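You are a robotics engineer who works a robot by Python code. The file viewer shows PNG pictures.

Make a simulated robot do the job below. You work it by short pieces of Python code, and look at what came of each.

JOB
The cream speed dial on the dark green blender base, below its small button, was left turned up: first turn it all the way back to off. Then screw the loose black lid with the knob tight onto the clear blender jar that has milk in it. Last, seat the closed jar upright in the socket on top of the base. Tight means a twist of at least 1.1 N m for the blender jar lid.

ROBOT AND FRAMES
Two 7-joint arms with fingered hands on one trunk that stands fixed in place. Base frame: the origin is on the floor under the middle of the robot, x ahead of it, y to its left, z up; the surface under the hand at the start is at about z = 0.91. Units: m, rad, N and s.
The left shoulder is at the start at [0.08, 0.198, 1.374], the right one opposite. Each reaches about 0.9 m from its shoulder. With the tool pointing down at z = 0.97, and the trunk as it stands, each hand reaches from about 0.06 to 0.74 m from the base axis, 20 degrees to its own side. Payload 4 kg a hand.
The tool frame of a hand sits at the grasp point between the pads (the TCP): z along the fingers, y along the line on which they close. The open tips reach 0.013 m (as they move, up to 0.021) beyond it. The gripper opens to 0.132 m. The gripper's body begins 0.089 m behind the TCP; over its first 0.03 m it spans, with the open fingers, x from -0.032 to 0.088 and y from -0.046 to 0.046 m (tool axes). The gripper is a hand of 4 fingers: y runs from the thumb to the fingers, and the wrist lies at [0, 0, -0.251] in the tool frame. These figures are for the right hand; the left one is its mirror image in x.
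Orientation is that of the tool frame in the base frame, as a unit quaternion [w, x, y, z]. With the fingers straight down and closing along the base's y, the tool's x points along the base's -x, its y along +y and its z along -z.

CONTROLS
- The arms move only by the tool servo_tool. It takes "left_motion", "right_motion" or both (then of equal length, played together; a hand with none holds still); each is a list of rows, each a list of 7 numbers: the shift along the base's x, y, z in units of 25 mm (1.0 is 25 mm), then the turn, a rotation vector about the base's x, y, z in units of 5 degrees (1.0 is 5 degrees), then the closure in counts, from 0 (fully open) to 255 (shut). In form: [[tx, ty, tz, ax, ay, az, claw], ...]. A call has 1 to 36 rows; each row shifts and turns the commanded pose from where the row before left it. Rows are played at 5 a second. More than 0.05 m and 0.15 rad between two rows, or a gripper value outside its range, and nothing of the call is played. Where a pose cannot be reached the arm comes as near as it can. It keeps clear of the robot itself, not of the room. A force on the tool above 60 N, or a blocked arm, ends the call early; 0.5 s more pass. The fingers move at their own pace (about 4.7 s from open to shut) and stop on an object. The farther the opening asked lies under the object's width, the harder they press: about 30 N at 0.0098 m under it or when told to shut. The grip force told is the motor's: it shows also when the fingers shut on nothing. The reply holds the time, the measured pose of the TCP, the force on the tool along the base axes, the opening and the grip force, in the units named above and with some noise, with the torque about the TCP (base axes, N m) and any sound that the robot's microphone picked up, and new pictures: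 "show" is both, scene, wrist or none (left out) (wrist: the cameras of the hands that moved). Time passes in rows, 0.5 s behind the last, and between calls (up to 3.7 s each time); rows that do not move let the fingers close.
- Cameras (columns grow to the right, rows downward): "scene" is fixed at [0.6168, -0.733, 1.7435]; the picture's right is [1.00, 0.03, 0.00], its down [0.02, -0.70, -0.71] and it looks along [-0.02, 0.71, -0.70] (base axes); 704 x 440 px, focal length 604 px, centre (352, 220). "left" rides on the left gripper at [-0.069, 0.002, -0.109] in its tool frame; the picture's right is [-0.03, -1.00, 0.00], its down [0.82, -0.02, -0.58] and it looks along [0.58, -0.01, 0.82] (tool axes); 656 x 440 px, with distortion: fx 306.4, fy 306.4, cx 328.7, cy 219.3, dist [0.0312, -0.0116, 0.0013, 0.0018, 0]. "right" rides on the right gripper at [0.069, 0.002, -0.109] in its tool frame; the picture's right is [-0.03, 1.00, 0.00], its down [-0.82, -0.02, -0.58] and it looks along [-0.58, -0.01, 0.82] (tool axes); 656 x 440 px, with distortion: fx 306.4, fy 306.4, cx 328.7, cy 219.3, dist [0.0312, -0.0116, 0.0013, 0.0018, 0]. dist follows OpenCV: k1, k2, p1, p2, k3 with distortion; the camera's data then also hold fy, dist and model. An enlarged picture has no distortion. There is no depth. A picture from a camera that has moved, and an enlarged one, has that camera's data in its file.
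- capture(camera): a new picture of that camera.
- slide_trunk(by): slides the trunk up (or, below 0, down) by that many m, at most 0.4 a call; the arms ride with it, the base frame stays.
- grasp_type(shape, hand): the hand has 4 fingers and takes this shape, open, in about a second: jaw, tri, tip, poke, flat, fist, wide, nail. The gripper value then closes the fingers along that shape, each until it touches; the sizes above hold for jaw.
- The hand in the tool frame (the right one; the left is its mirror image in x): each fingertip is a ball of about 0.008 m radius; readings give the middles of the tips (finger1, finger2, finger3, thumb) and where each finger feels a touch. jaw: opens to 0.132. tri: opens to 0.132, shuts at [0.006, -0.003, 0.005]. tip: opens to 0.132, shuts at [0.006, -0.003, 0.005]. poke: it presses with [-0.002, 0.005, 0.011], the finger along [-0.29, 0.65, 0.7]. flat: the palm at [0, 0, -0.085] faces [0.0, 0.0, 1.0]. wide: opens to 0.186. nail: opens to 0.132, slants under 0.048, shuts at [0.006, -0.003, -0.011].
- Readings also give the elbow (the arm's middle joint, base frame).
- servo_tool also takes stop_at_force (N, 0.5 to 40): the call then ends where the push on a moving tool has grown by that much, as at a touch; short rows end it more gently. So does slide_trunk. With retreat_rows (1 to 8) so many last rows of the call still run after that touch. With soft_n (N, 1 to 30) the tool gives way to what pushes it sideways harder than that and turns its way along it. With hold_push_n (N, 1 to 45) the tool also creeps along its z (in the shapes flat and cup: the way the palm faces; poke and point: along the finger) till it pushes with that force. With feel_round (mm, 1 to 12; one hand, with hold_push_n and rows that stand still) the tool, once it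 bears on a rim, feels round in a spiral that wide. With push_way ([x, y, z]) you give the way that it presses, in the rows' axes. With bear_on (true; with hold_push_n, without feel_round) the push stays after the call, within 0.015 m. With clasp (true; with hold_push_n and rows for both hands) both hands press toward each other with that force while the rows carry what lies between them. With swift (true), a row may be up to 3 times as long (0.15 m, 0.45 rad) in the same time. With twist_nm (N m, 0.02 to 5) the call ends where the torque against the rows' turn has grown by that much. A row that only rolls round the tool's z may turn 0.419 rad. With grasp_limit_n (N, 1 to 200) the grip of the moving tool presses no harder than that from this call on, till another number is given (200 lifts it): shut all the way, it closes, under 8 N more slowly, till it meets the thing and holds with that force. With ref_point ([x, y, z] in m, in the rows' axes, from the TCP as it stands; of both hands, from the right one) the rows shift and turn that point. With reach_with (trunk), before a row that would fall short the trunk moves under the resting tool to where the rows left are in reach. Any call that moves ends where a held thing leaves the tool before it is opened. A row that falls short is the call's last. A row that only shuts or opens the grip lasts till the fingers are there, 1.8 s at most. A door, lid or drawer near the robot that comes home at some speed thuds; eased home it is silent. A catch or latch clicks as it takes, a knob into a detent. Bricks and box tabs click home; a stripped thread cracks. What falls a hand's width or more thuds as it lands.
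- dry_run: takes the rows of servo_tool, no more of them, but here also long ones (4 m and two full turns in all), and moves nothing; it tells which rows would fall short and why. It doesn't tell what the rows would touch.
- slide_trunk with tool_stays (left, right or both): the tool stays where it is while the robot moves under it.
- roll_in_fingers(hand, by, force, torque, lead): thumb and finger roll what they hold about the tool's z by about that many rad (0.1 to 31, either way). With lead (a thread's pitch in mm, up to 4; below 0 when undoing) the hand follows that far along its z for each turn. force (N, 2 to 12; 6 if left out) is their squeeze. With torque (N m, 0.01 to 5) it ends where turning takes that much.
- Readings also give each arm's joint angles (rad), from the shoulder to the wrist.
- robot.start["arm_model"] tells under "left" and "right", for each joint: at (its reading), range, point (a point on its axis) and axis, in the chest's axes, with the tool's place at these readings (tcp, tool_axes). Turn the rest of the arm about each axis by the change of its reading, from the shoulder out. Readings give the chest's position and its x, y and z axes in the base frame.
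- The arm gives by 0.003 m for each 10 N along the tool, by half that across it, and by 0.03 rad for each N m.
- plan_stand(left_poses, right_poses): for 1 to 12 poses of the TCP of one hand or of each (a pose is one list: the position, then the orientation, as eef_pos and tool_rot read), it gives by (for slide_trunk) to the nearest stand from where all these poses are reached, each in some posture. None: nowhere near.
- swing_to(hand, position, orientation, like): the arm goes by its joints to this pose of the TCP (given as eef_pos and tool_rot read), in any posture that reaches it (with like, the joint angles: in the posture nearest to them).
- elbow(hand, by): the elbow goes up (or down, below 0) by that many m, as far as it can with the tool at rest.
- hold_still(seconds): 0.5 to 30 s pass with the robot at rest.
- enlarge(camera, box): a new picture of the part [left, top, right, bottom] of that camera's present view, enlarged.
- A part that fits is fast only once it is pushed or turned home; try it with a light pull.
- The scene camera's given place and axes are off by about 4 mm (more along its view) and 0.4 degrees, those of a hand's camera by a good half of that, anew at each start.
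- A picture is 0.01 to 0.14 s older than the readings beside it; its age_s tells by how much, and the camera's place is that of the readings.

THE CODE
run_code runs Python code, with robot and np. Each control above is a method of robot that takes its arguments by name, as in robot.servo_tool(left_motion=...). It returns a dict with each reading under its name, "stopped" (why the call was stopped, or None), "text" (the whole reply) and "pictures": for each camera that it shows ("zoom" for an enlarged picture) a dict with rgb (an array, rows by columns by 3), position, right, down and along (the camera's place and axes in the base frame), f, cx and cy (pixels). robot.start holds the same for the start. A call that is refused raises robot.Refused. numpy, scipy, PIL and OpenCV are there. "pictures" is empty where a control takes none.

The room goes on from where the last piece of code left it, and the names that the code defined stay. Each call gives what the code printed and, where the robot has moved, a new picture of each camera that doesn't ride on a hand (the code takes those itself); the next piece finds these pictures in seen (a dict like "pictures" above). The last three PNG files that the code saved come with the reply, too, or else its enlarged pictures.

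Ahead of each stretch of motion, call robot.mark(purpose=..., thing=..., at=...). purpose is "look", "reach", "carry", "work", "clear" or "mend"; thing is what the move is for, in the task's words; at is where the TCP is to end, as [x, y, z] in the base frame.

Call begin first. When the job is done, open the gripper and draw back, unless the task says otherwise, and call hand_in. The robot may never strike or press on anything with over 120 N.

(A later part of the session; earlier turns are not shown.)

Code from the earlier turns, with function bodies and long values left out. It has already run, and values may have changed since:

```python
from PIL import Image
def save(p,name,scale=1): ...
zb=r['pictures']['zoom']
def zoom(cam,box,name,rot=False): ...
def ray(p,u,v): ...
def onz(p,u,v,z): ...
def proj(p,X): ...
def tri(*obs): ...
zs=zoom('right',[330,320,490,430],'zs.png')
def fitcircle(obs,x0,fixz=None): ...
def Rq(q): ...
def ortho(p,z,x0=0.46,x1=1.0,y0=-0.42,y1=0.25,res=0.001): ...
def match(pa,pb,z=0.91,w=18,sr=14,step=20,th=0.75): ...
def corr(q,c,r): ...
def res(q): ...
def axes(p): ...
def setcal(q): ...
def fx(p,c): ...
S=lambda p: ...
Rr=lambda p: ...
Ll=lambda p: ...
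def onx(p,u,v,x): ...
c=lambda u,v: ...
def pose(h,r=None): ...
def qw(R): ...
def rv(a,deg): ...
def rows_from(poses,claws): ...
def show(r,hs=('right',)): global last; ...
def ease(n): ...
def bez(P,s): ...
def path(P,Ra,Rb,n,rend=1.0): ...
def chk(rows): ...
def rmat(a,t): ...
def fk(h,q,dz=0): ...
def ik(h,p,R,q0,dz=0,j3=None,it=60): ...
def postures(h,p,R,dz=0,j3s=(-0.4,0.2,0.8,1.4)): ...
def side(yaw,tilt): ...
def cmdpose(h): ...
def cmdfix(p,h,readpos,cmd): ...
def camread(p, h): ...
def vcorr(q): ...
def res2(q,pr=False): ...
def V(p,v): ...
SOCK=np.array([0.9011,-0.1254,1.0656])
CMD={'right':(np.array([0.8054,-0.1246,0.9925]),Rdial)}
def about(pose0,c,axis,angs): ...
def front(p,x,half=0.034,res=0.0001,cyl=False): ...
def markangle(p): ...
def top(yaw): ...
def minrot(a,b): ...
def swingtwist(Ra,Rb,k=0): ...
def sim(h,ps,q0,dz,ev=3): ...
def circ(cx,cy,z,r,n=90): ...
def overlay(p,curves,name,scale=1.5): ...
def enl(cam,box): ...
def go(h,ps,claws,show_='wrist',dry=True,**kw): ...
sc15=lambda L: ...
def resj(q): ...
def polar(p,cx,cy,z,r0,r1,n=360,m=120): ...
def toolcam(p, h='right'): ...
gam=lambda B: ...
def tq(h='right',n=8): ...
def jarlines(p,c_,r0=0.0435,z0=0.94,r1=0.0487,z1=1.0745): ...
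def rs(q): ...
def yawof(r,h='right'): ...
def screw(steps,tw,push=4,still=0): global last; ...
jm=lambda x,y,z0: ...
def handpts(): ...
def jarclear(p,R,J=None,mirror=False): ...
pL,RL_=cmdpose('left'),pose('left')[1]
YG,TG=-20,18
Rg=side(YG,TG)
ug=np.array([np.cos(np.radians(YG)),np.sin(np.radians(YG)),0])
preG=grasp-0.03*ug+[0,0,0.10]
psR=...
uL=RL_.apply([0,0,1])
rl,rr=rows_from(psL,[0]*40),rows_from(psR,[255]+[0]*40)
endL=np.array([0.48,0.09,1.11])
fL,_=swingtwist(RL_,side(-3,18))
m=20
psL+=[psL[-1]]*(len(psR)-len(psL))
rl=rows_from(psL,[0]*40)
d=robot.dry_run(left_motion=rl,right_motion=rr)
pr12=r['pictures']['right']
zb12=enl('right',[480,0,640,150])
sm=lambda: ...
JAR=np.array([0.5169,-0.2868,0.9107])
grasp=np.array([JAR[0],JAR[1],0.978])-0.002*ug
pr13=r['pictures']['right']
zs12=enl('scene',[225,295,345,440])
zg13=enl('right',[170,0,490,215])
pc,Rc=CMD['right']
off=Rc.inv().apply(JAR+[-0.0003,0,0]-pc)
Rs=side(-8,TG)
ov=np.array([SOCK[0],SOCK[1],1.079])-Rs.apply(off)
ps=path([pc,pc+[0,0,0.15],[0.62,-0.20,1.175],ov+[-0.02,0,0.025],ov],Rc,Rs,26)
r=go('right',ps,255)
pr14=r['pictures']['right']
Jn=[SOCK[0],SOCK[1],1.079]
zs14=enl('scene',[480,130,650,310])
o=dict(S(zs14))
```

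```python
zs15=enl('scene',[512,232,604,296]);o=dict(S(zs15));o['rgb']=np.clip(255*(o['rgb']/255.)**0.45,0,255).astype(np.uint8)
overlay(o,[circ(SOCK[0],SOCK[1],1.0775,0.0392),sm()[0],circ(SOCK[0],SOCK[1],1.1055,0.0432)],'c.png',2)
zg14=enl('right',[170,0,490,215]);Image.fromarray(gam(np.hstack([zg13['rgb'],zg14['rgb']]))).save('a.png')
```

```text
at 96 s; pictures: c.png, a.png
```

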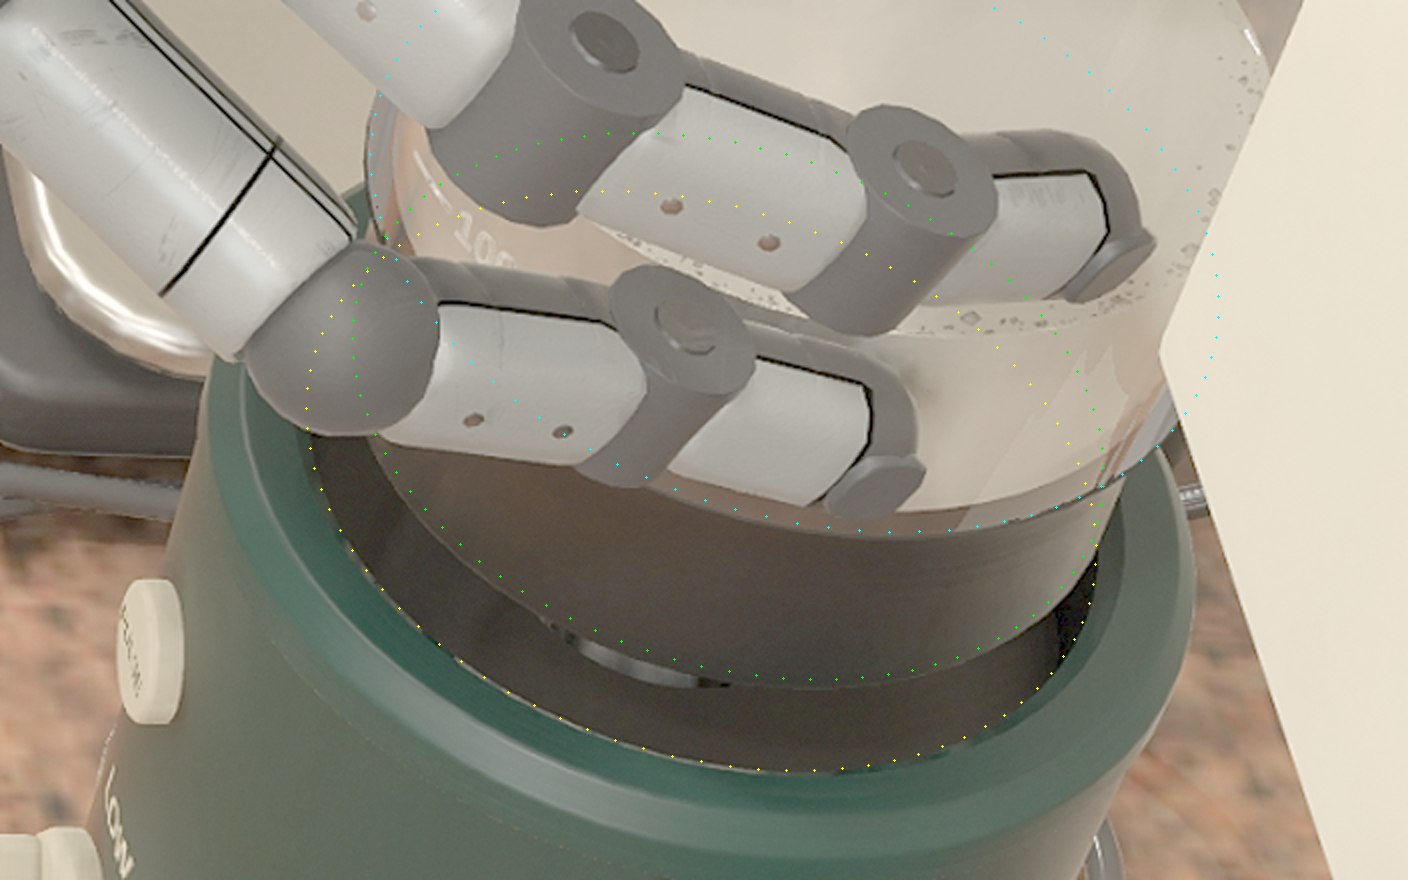

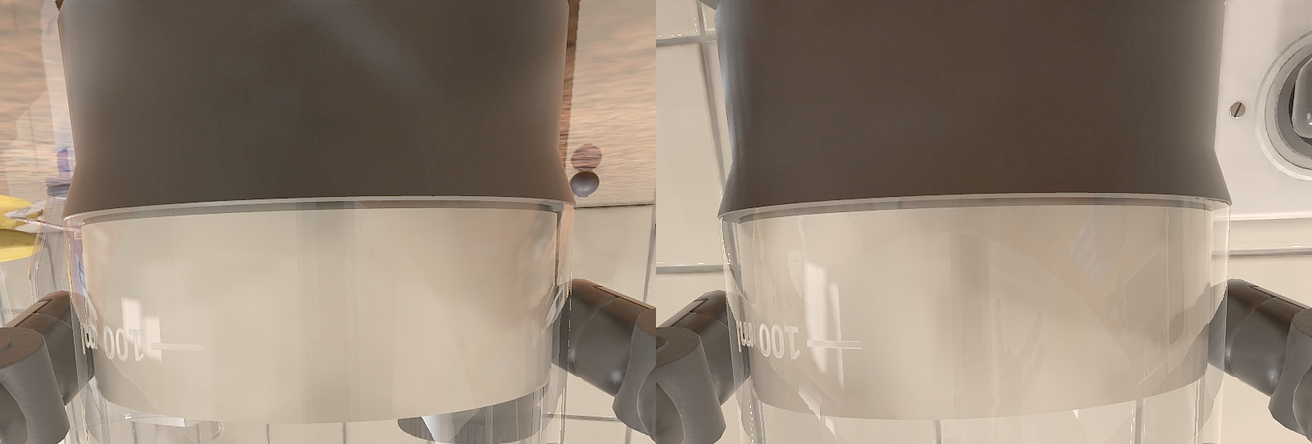

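```python
pc,Rc=CMD['right']
xy=pc[:2]+[0.0003,0.0006]
ps=[(pc,Rc)]+[(np.array([*xy,z_]),Rc) for z_ in [1.1435,1.140,1.137,1.134,1.131,1.128,1.125,1.122,1.1195,1.117,1.115,1.113,1.111,1.109,1.107,1.105,1.103]]
r=go('right',ps,255,stop_at_force=7)
save(r['pictures']['right'],'a.png',1.5)
zs15=enl('scene',[490,150,640,310]);o=dict(S(zs15));o['rgb']=gam(o['rgb'])
overlay(o,jm(SOCK[0],SOCK[1],r['right_eef_pos'][2]-0.0673)[:3]+[sm()[0]],'c.png',2)
```

```text
t 99.5 stopped: stopped in row 13 (right hand): the force on the tool changed by as much as was asked; the commanded pose now lies on the row's line, as far along as the tool got
right_eef_pos: [0.9007, -0.1255, 1.118]
right_tool_rot: [0.59, 0.065, 0.804, -0.045]
right_wrist_force: [2.1, -1.0, -0.2]
right_wrist_torque: [-0.02, 0.07, -0.01]
right_width: 0.0782
right_grip_force: 30.1
right_shape: jaw
right_fingertips: [[0.0186, 0.0477, 0.0048], [-0.0182, 0.0492, 0.0047], [-0.0181, -0.0479, 0.0051], [0.0177, -0.0466, 0.0046]]
right_touch: [[0.0177, 0.0427, 0.0048], [-0.0177, 0.0457, 0.004], [-0.0185, -0.0427, 0.0048], [0.0176, -0.0417, 0.004]]
right_joint angles: [-0.183, 0.812, 0.213, 0.841, 2.41, 0.794, 1.899]
right_elbow: [0.3601, -0.147, 1.1422]
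right joints allow a turn about the tool's z of: [1.047, -5.236]
trunk travel left (down, up): [-0.724, 0.116]
chest position: [0.0081, 0.0046, 1.3148]
stopped in row 13 (right hand): the force on the tool changed by as much as was asked; the commanded pose now lies on the row's line, as far along as the tool got
cmd [ 0.8996 -0.1249  1.1187] target [ 0.8997 -0.1245  1.103 ]
at 99 s; pictures: scene, a.png, c.png
```

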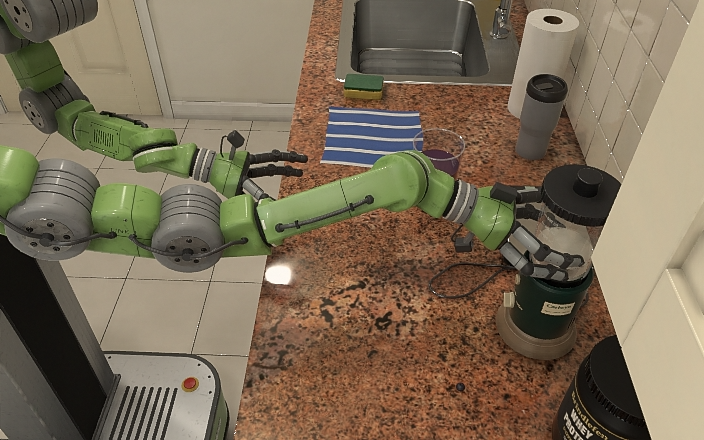

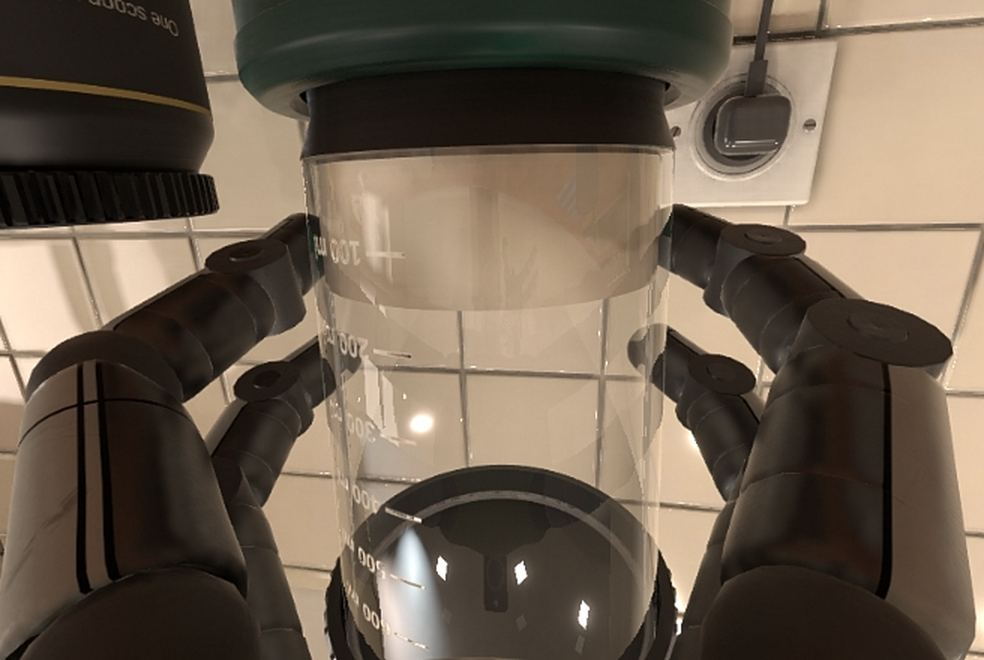

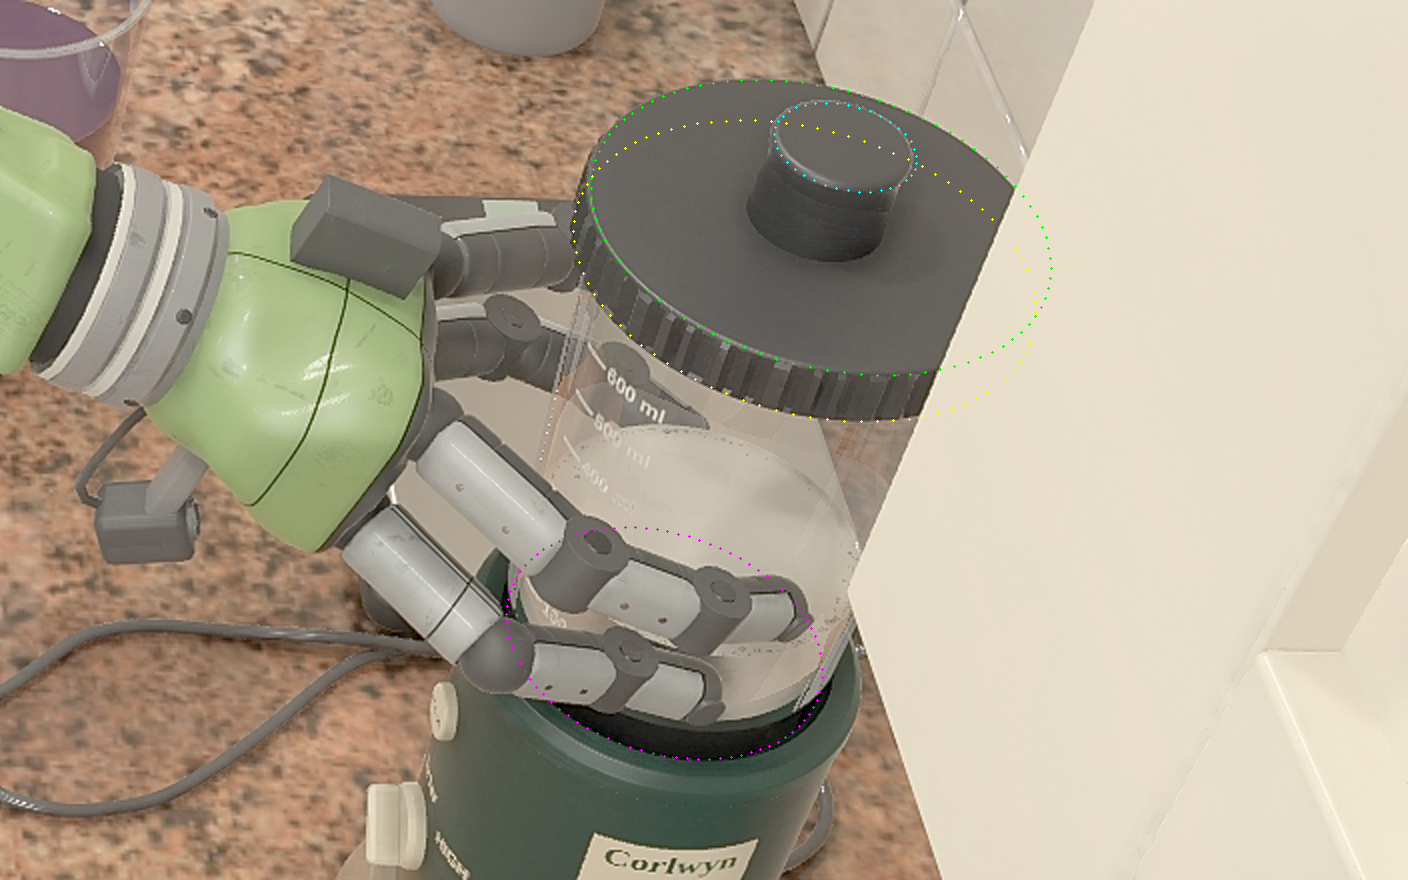

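```python
o=dict(S(zb));o['rgb']=np.clip(255*(o['rgb']/255.)**0.4,0,255).astype(np.uint8)
overlay(o,[circ(SOCK[0],SOCK[1],z_,0.0416) for z_ in (1.0505,1.044)],'a.png',2)
o=dict(V(zs,'r0'));o['rgb']=np.clip(255*(o['rgb']/255.)**0.4,0,255).astype(np.uint8)
overlay(o,[circ(SOCK[0],SOCK[1],z_,0.0416) for z_ in (1.0505,1.044)],'b.png',2)
```

```text
at 99 s; pictures: a.png, b.png
```

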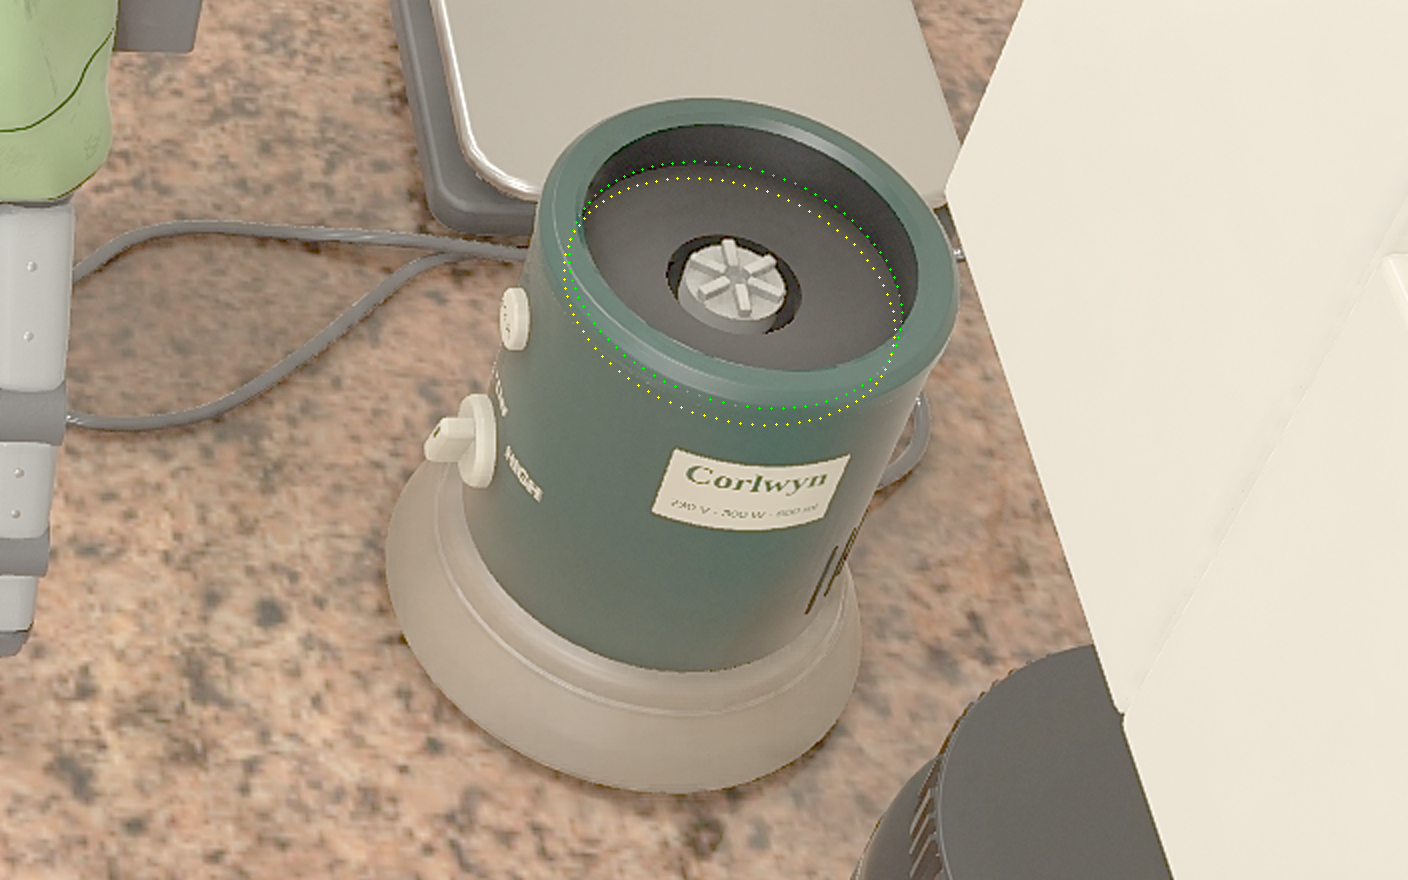

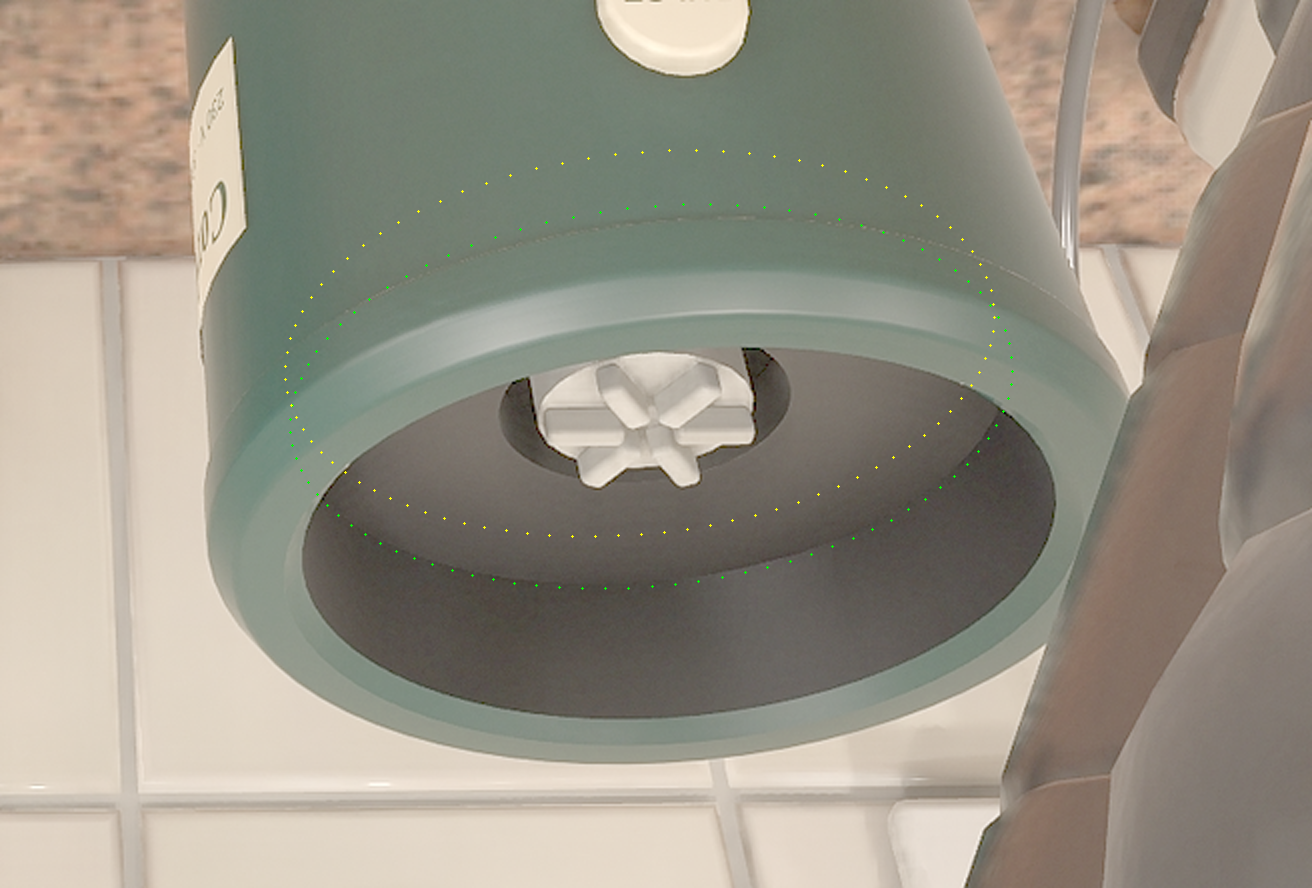

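```python
pc=cmdpose('right');Rc=Rs;us=np.array([np.cos(np.radians(-8)),np.sin(np.radians(-8)),0])
end=pc-0.16*us+[0,-0.015,0.01]
ps=[(pc,Rc)]+path([pc,pc-0.08*us,end],Rc,Rc,12)
Jn=np.array([SOCK[0],SOCK[1],1.050]);print([jarclear(p,R,Jn) for p,R in ps])
robot.mark(purpose='clear',thing='closed blender jar',at=[float(v) for v in end])
r=go('right',ps,0)
pf=r['pictures']['right'];Image.fromarray(pf['rgb']).rotate(180).resize((984,660)).save('a.png')
zs16=enl('scene',[470,150,650,370]);o=dict(S(zs16));o['rgb']=gam(o['rgb'])
overlay(o,jm(*Jn)[:3]+[sm()[0]],'c.png',2)
zf=enl('right',[200,0,460,380]);overlay(Rr(zf),jm(*Jn)[:3]+jm(*Jn)[4:],'b.png')
```

```text
[0.008, 0.008, 0.01, 0.013, 0.017, 0.022, 0.03, 0.041, 0.054, 0.067, 0.079, 0.089, 0.097, 0.101]
t 104.3 stopped: None
right_eef_pos: [0.7416, -0.1158, 1.1292]
right_tool_rot: [0.591, 0.064, 0.803, -0.044]
right_wrist_force: [0.0, 0.6, -0.2]
right_wrist_torque: [-0.02, 0.03, 0.01]
right_width: 0.1311
right_grip_force: 0.1
right_shape: jaw
right_fingertips: [[0.0179, 0.0741, 0.0046], [-0.0175, 0.0731, 0.0048], [-0.0179, -0.0741, 0.0047], [0.0176, -0.0737, 0.0054]]
right_joint angles: [-0.265, 0.178, 0.557, 1.491, 2.339, 1.213, 1.632]
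right_elbow: [0.2426, -0.1536, 1.0511]
right joints allow a turn about the tool's z of: [1.396, -5.061]
trunk travel left (down, up): [-0.724, 0.116]
chest position: [0.0063, 0.0044, 1.3139]
cmd [ 0.7414 -0.1174  1.1287] target [ 0.7412 -0.1176  1.1287]
at 104 s; pictures: scene, a.png, c.png, b.png
```

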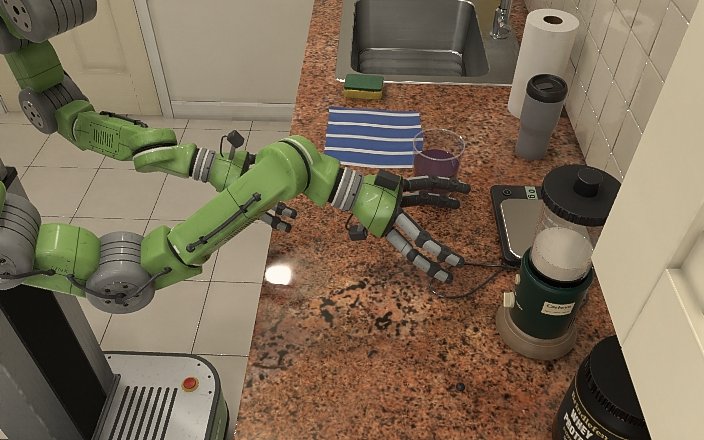

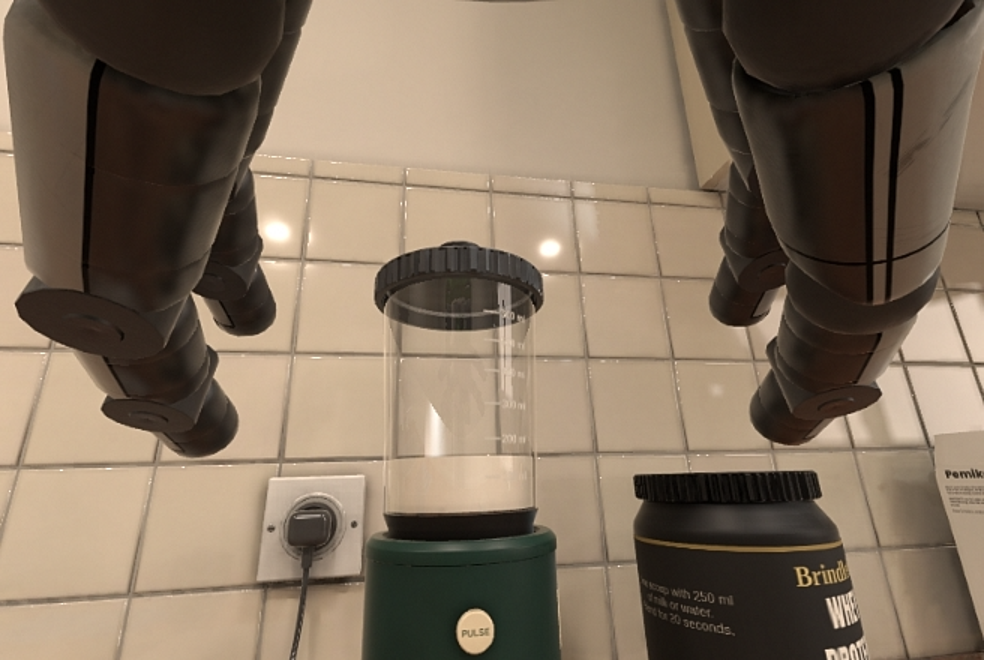

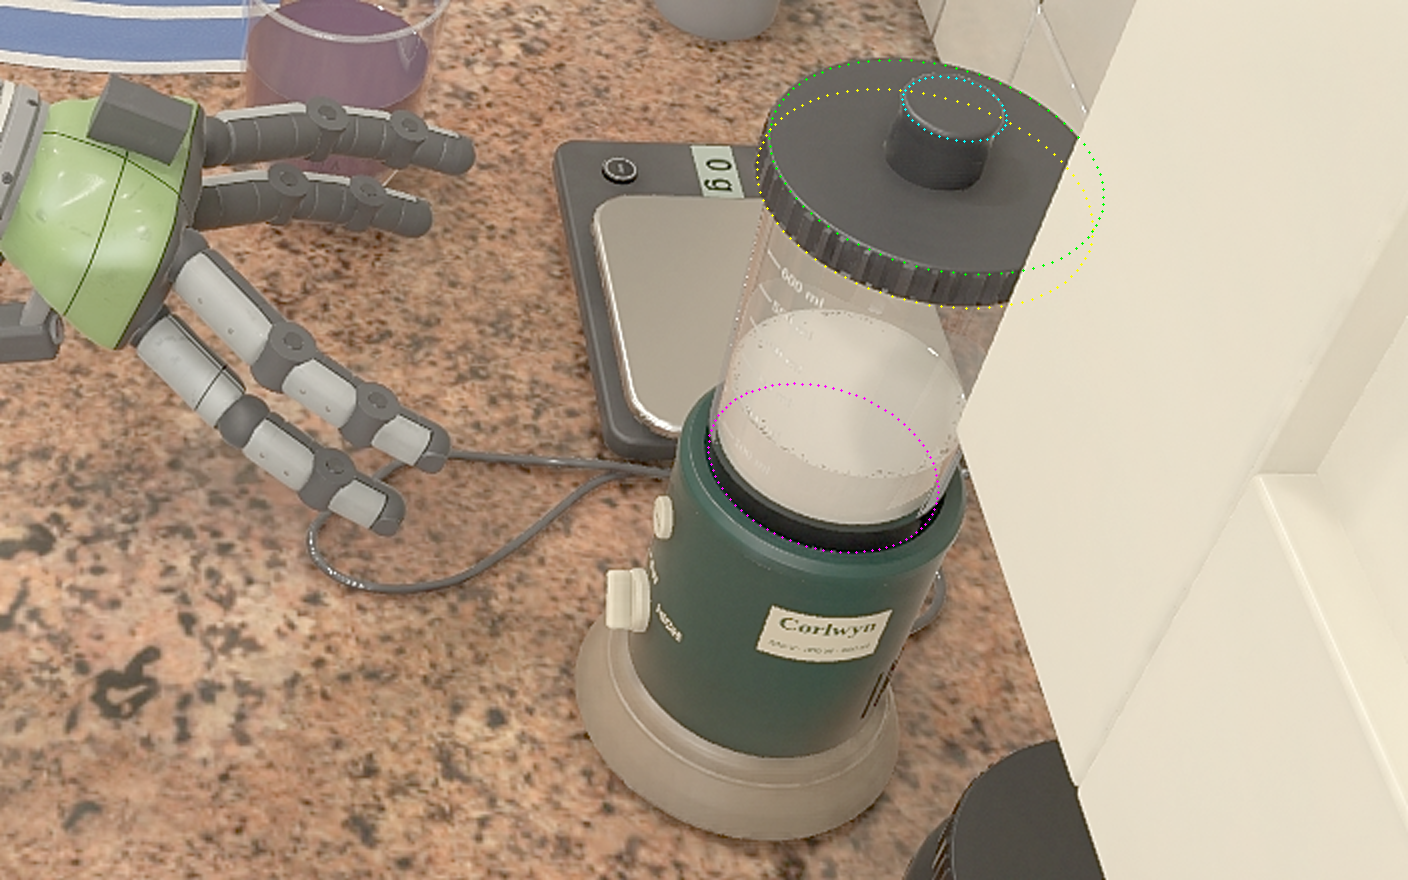

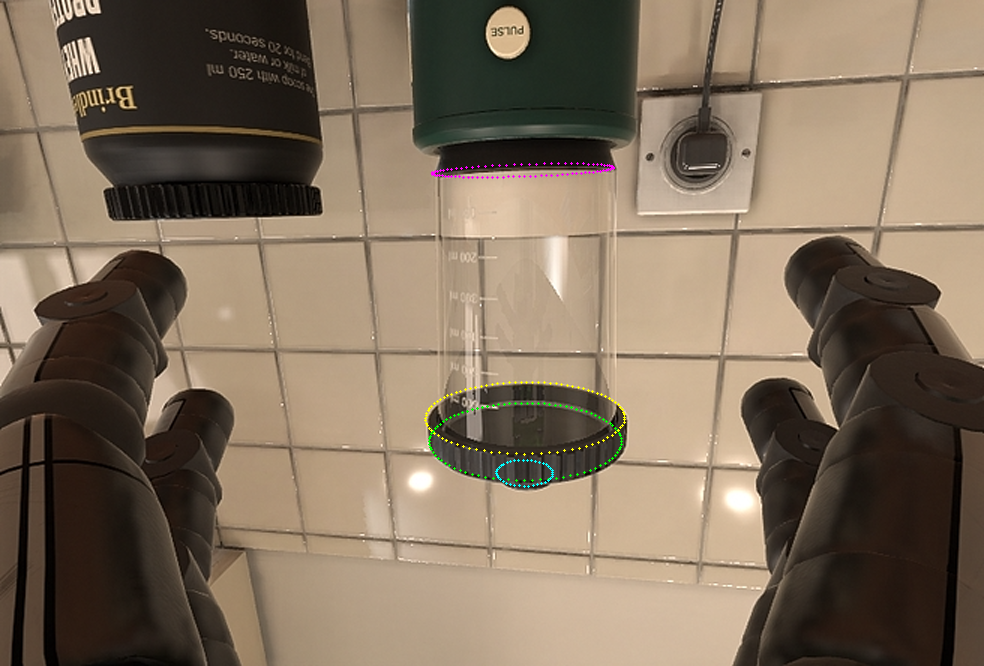

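Request:
hand_in()

```text
Handed in.
```

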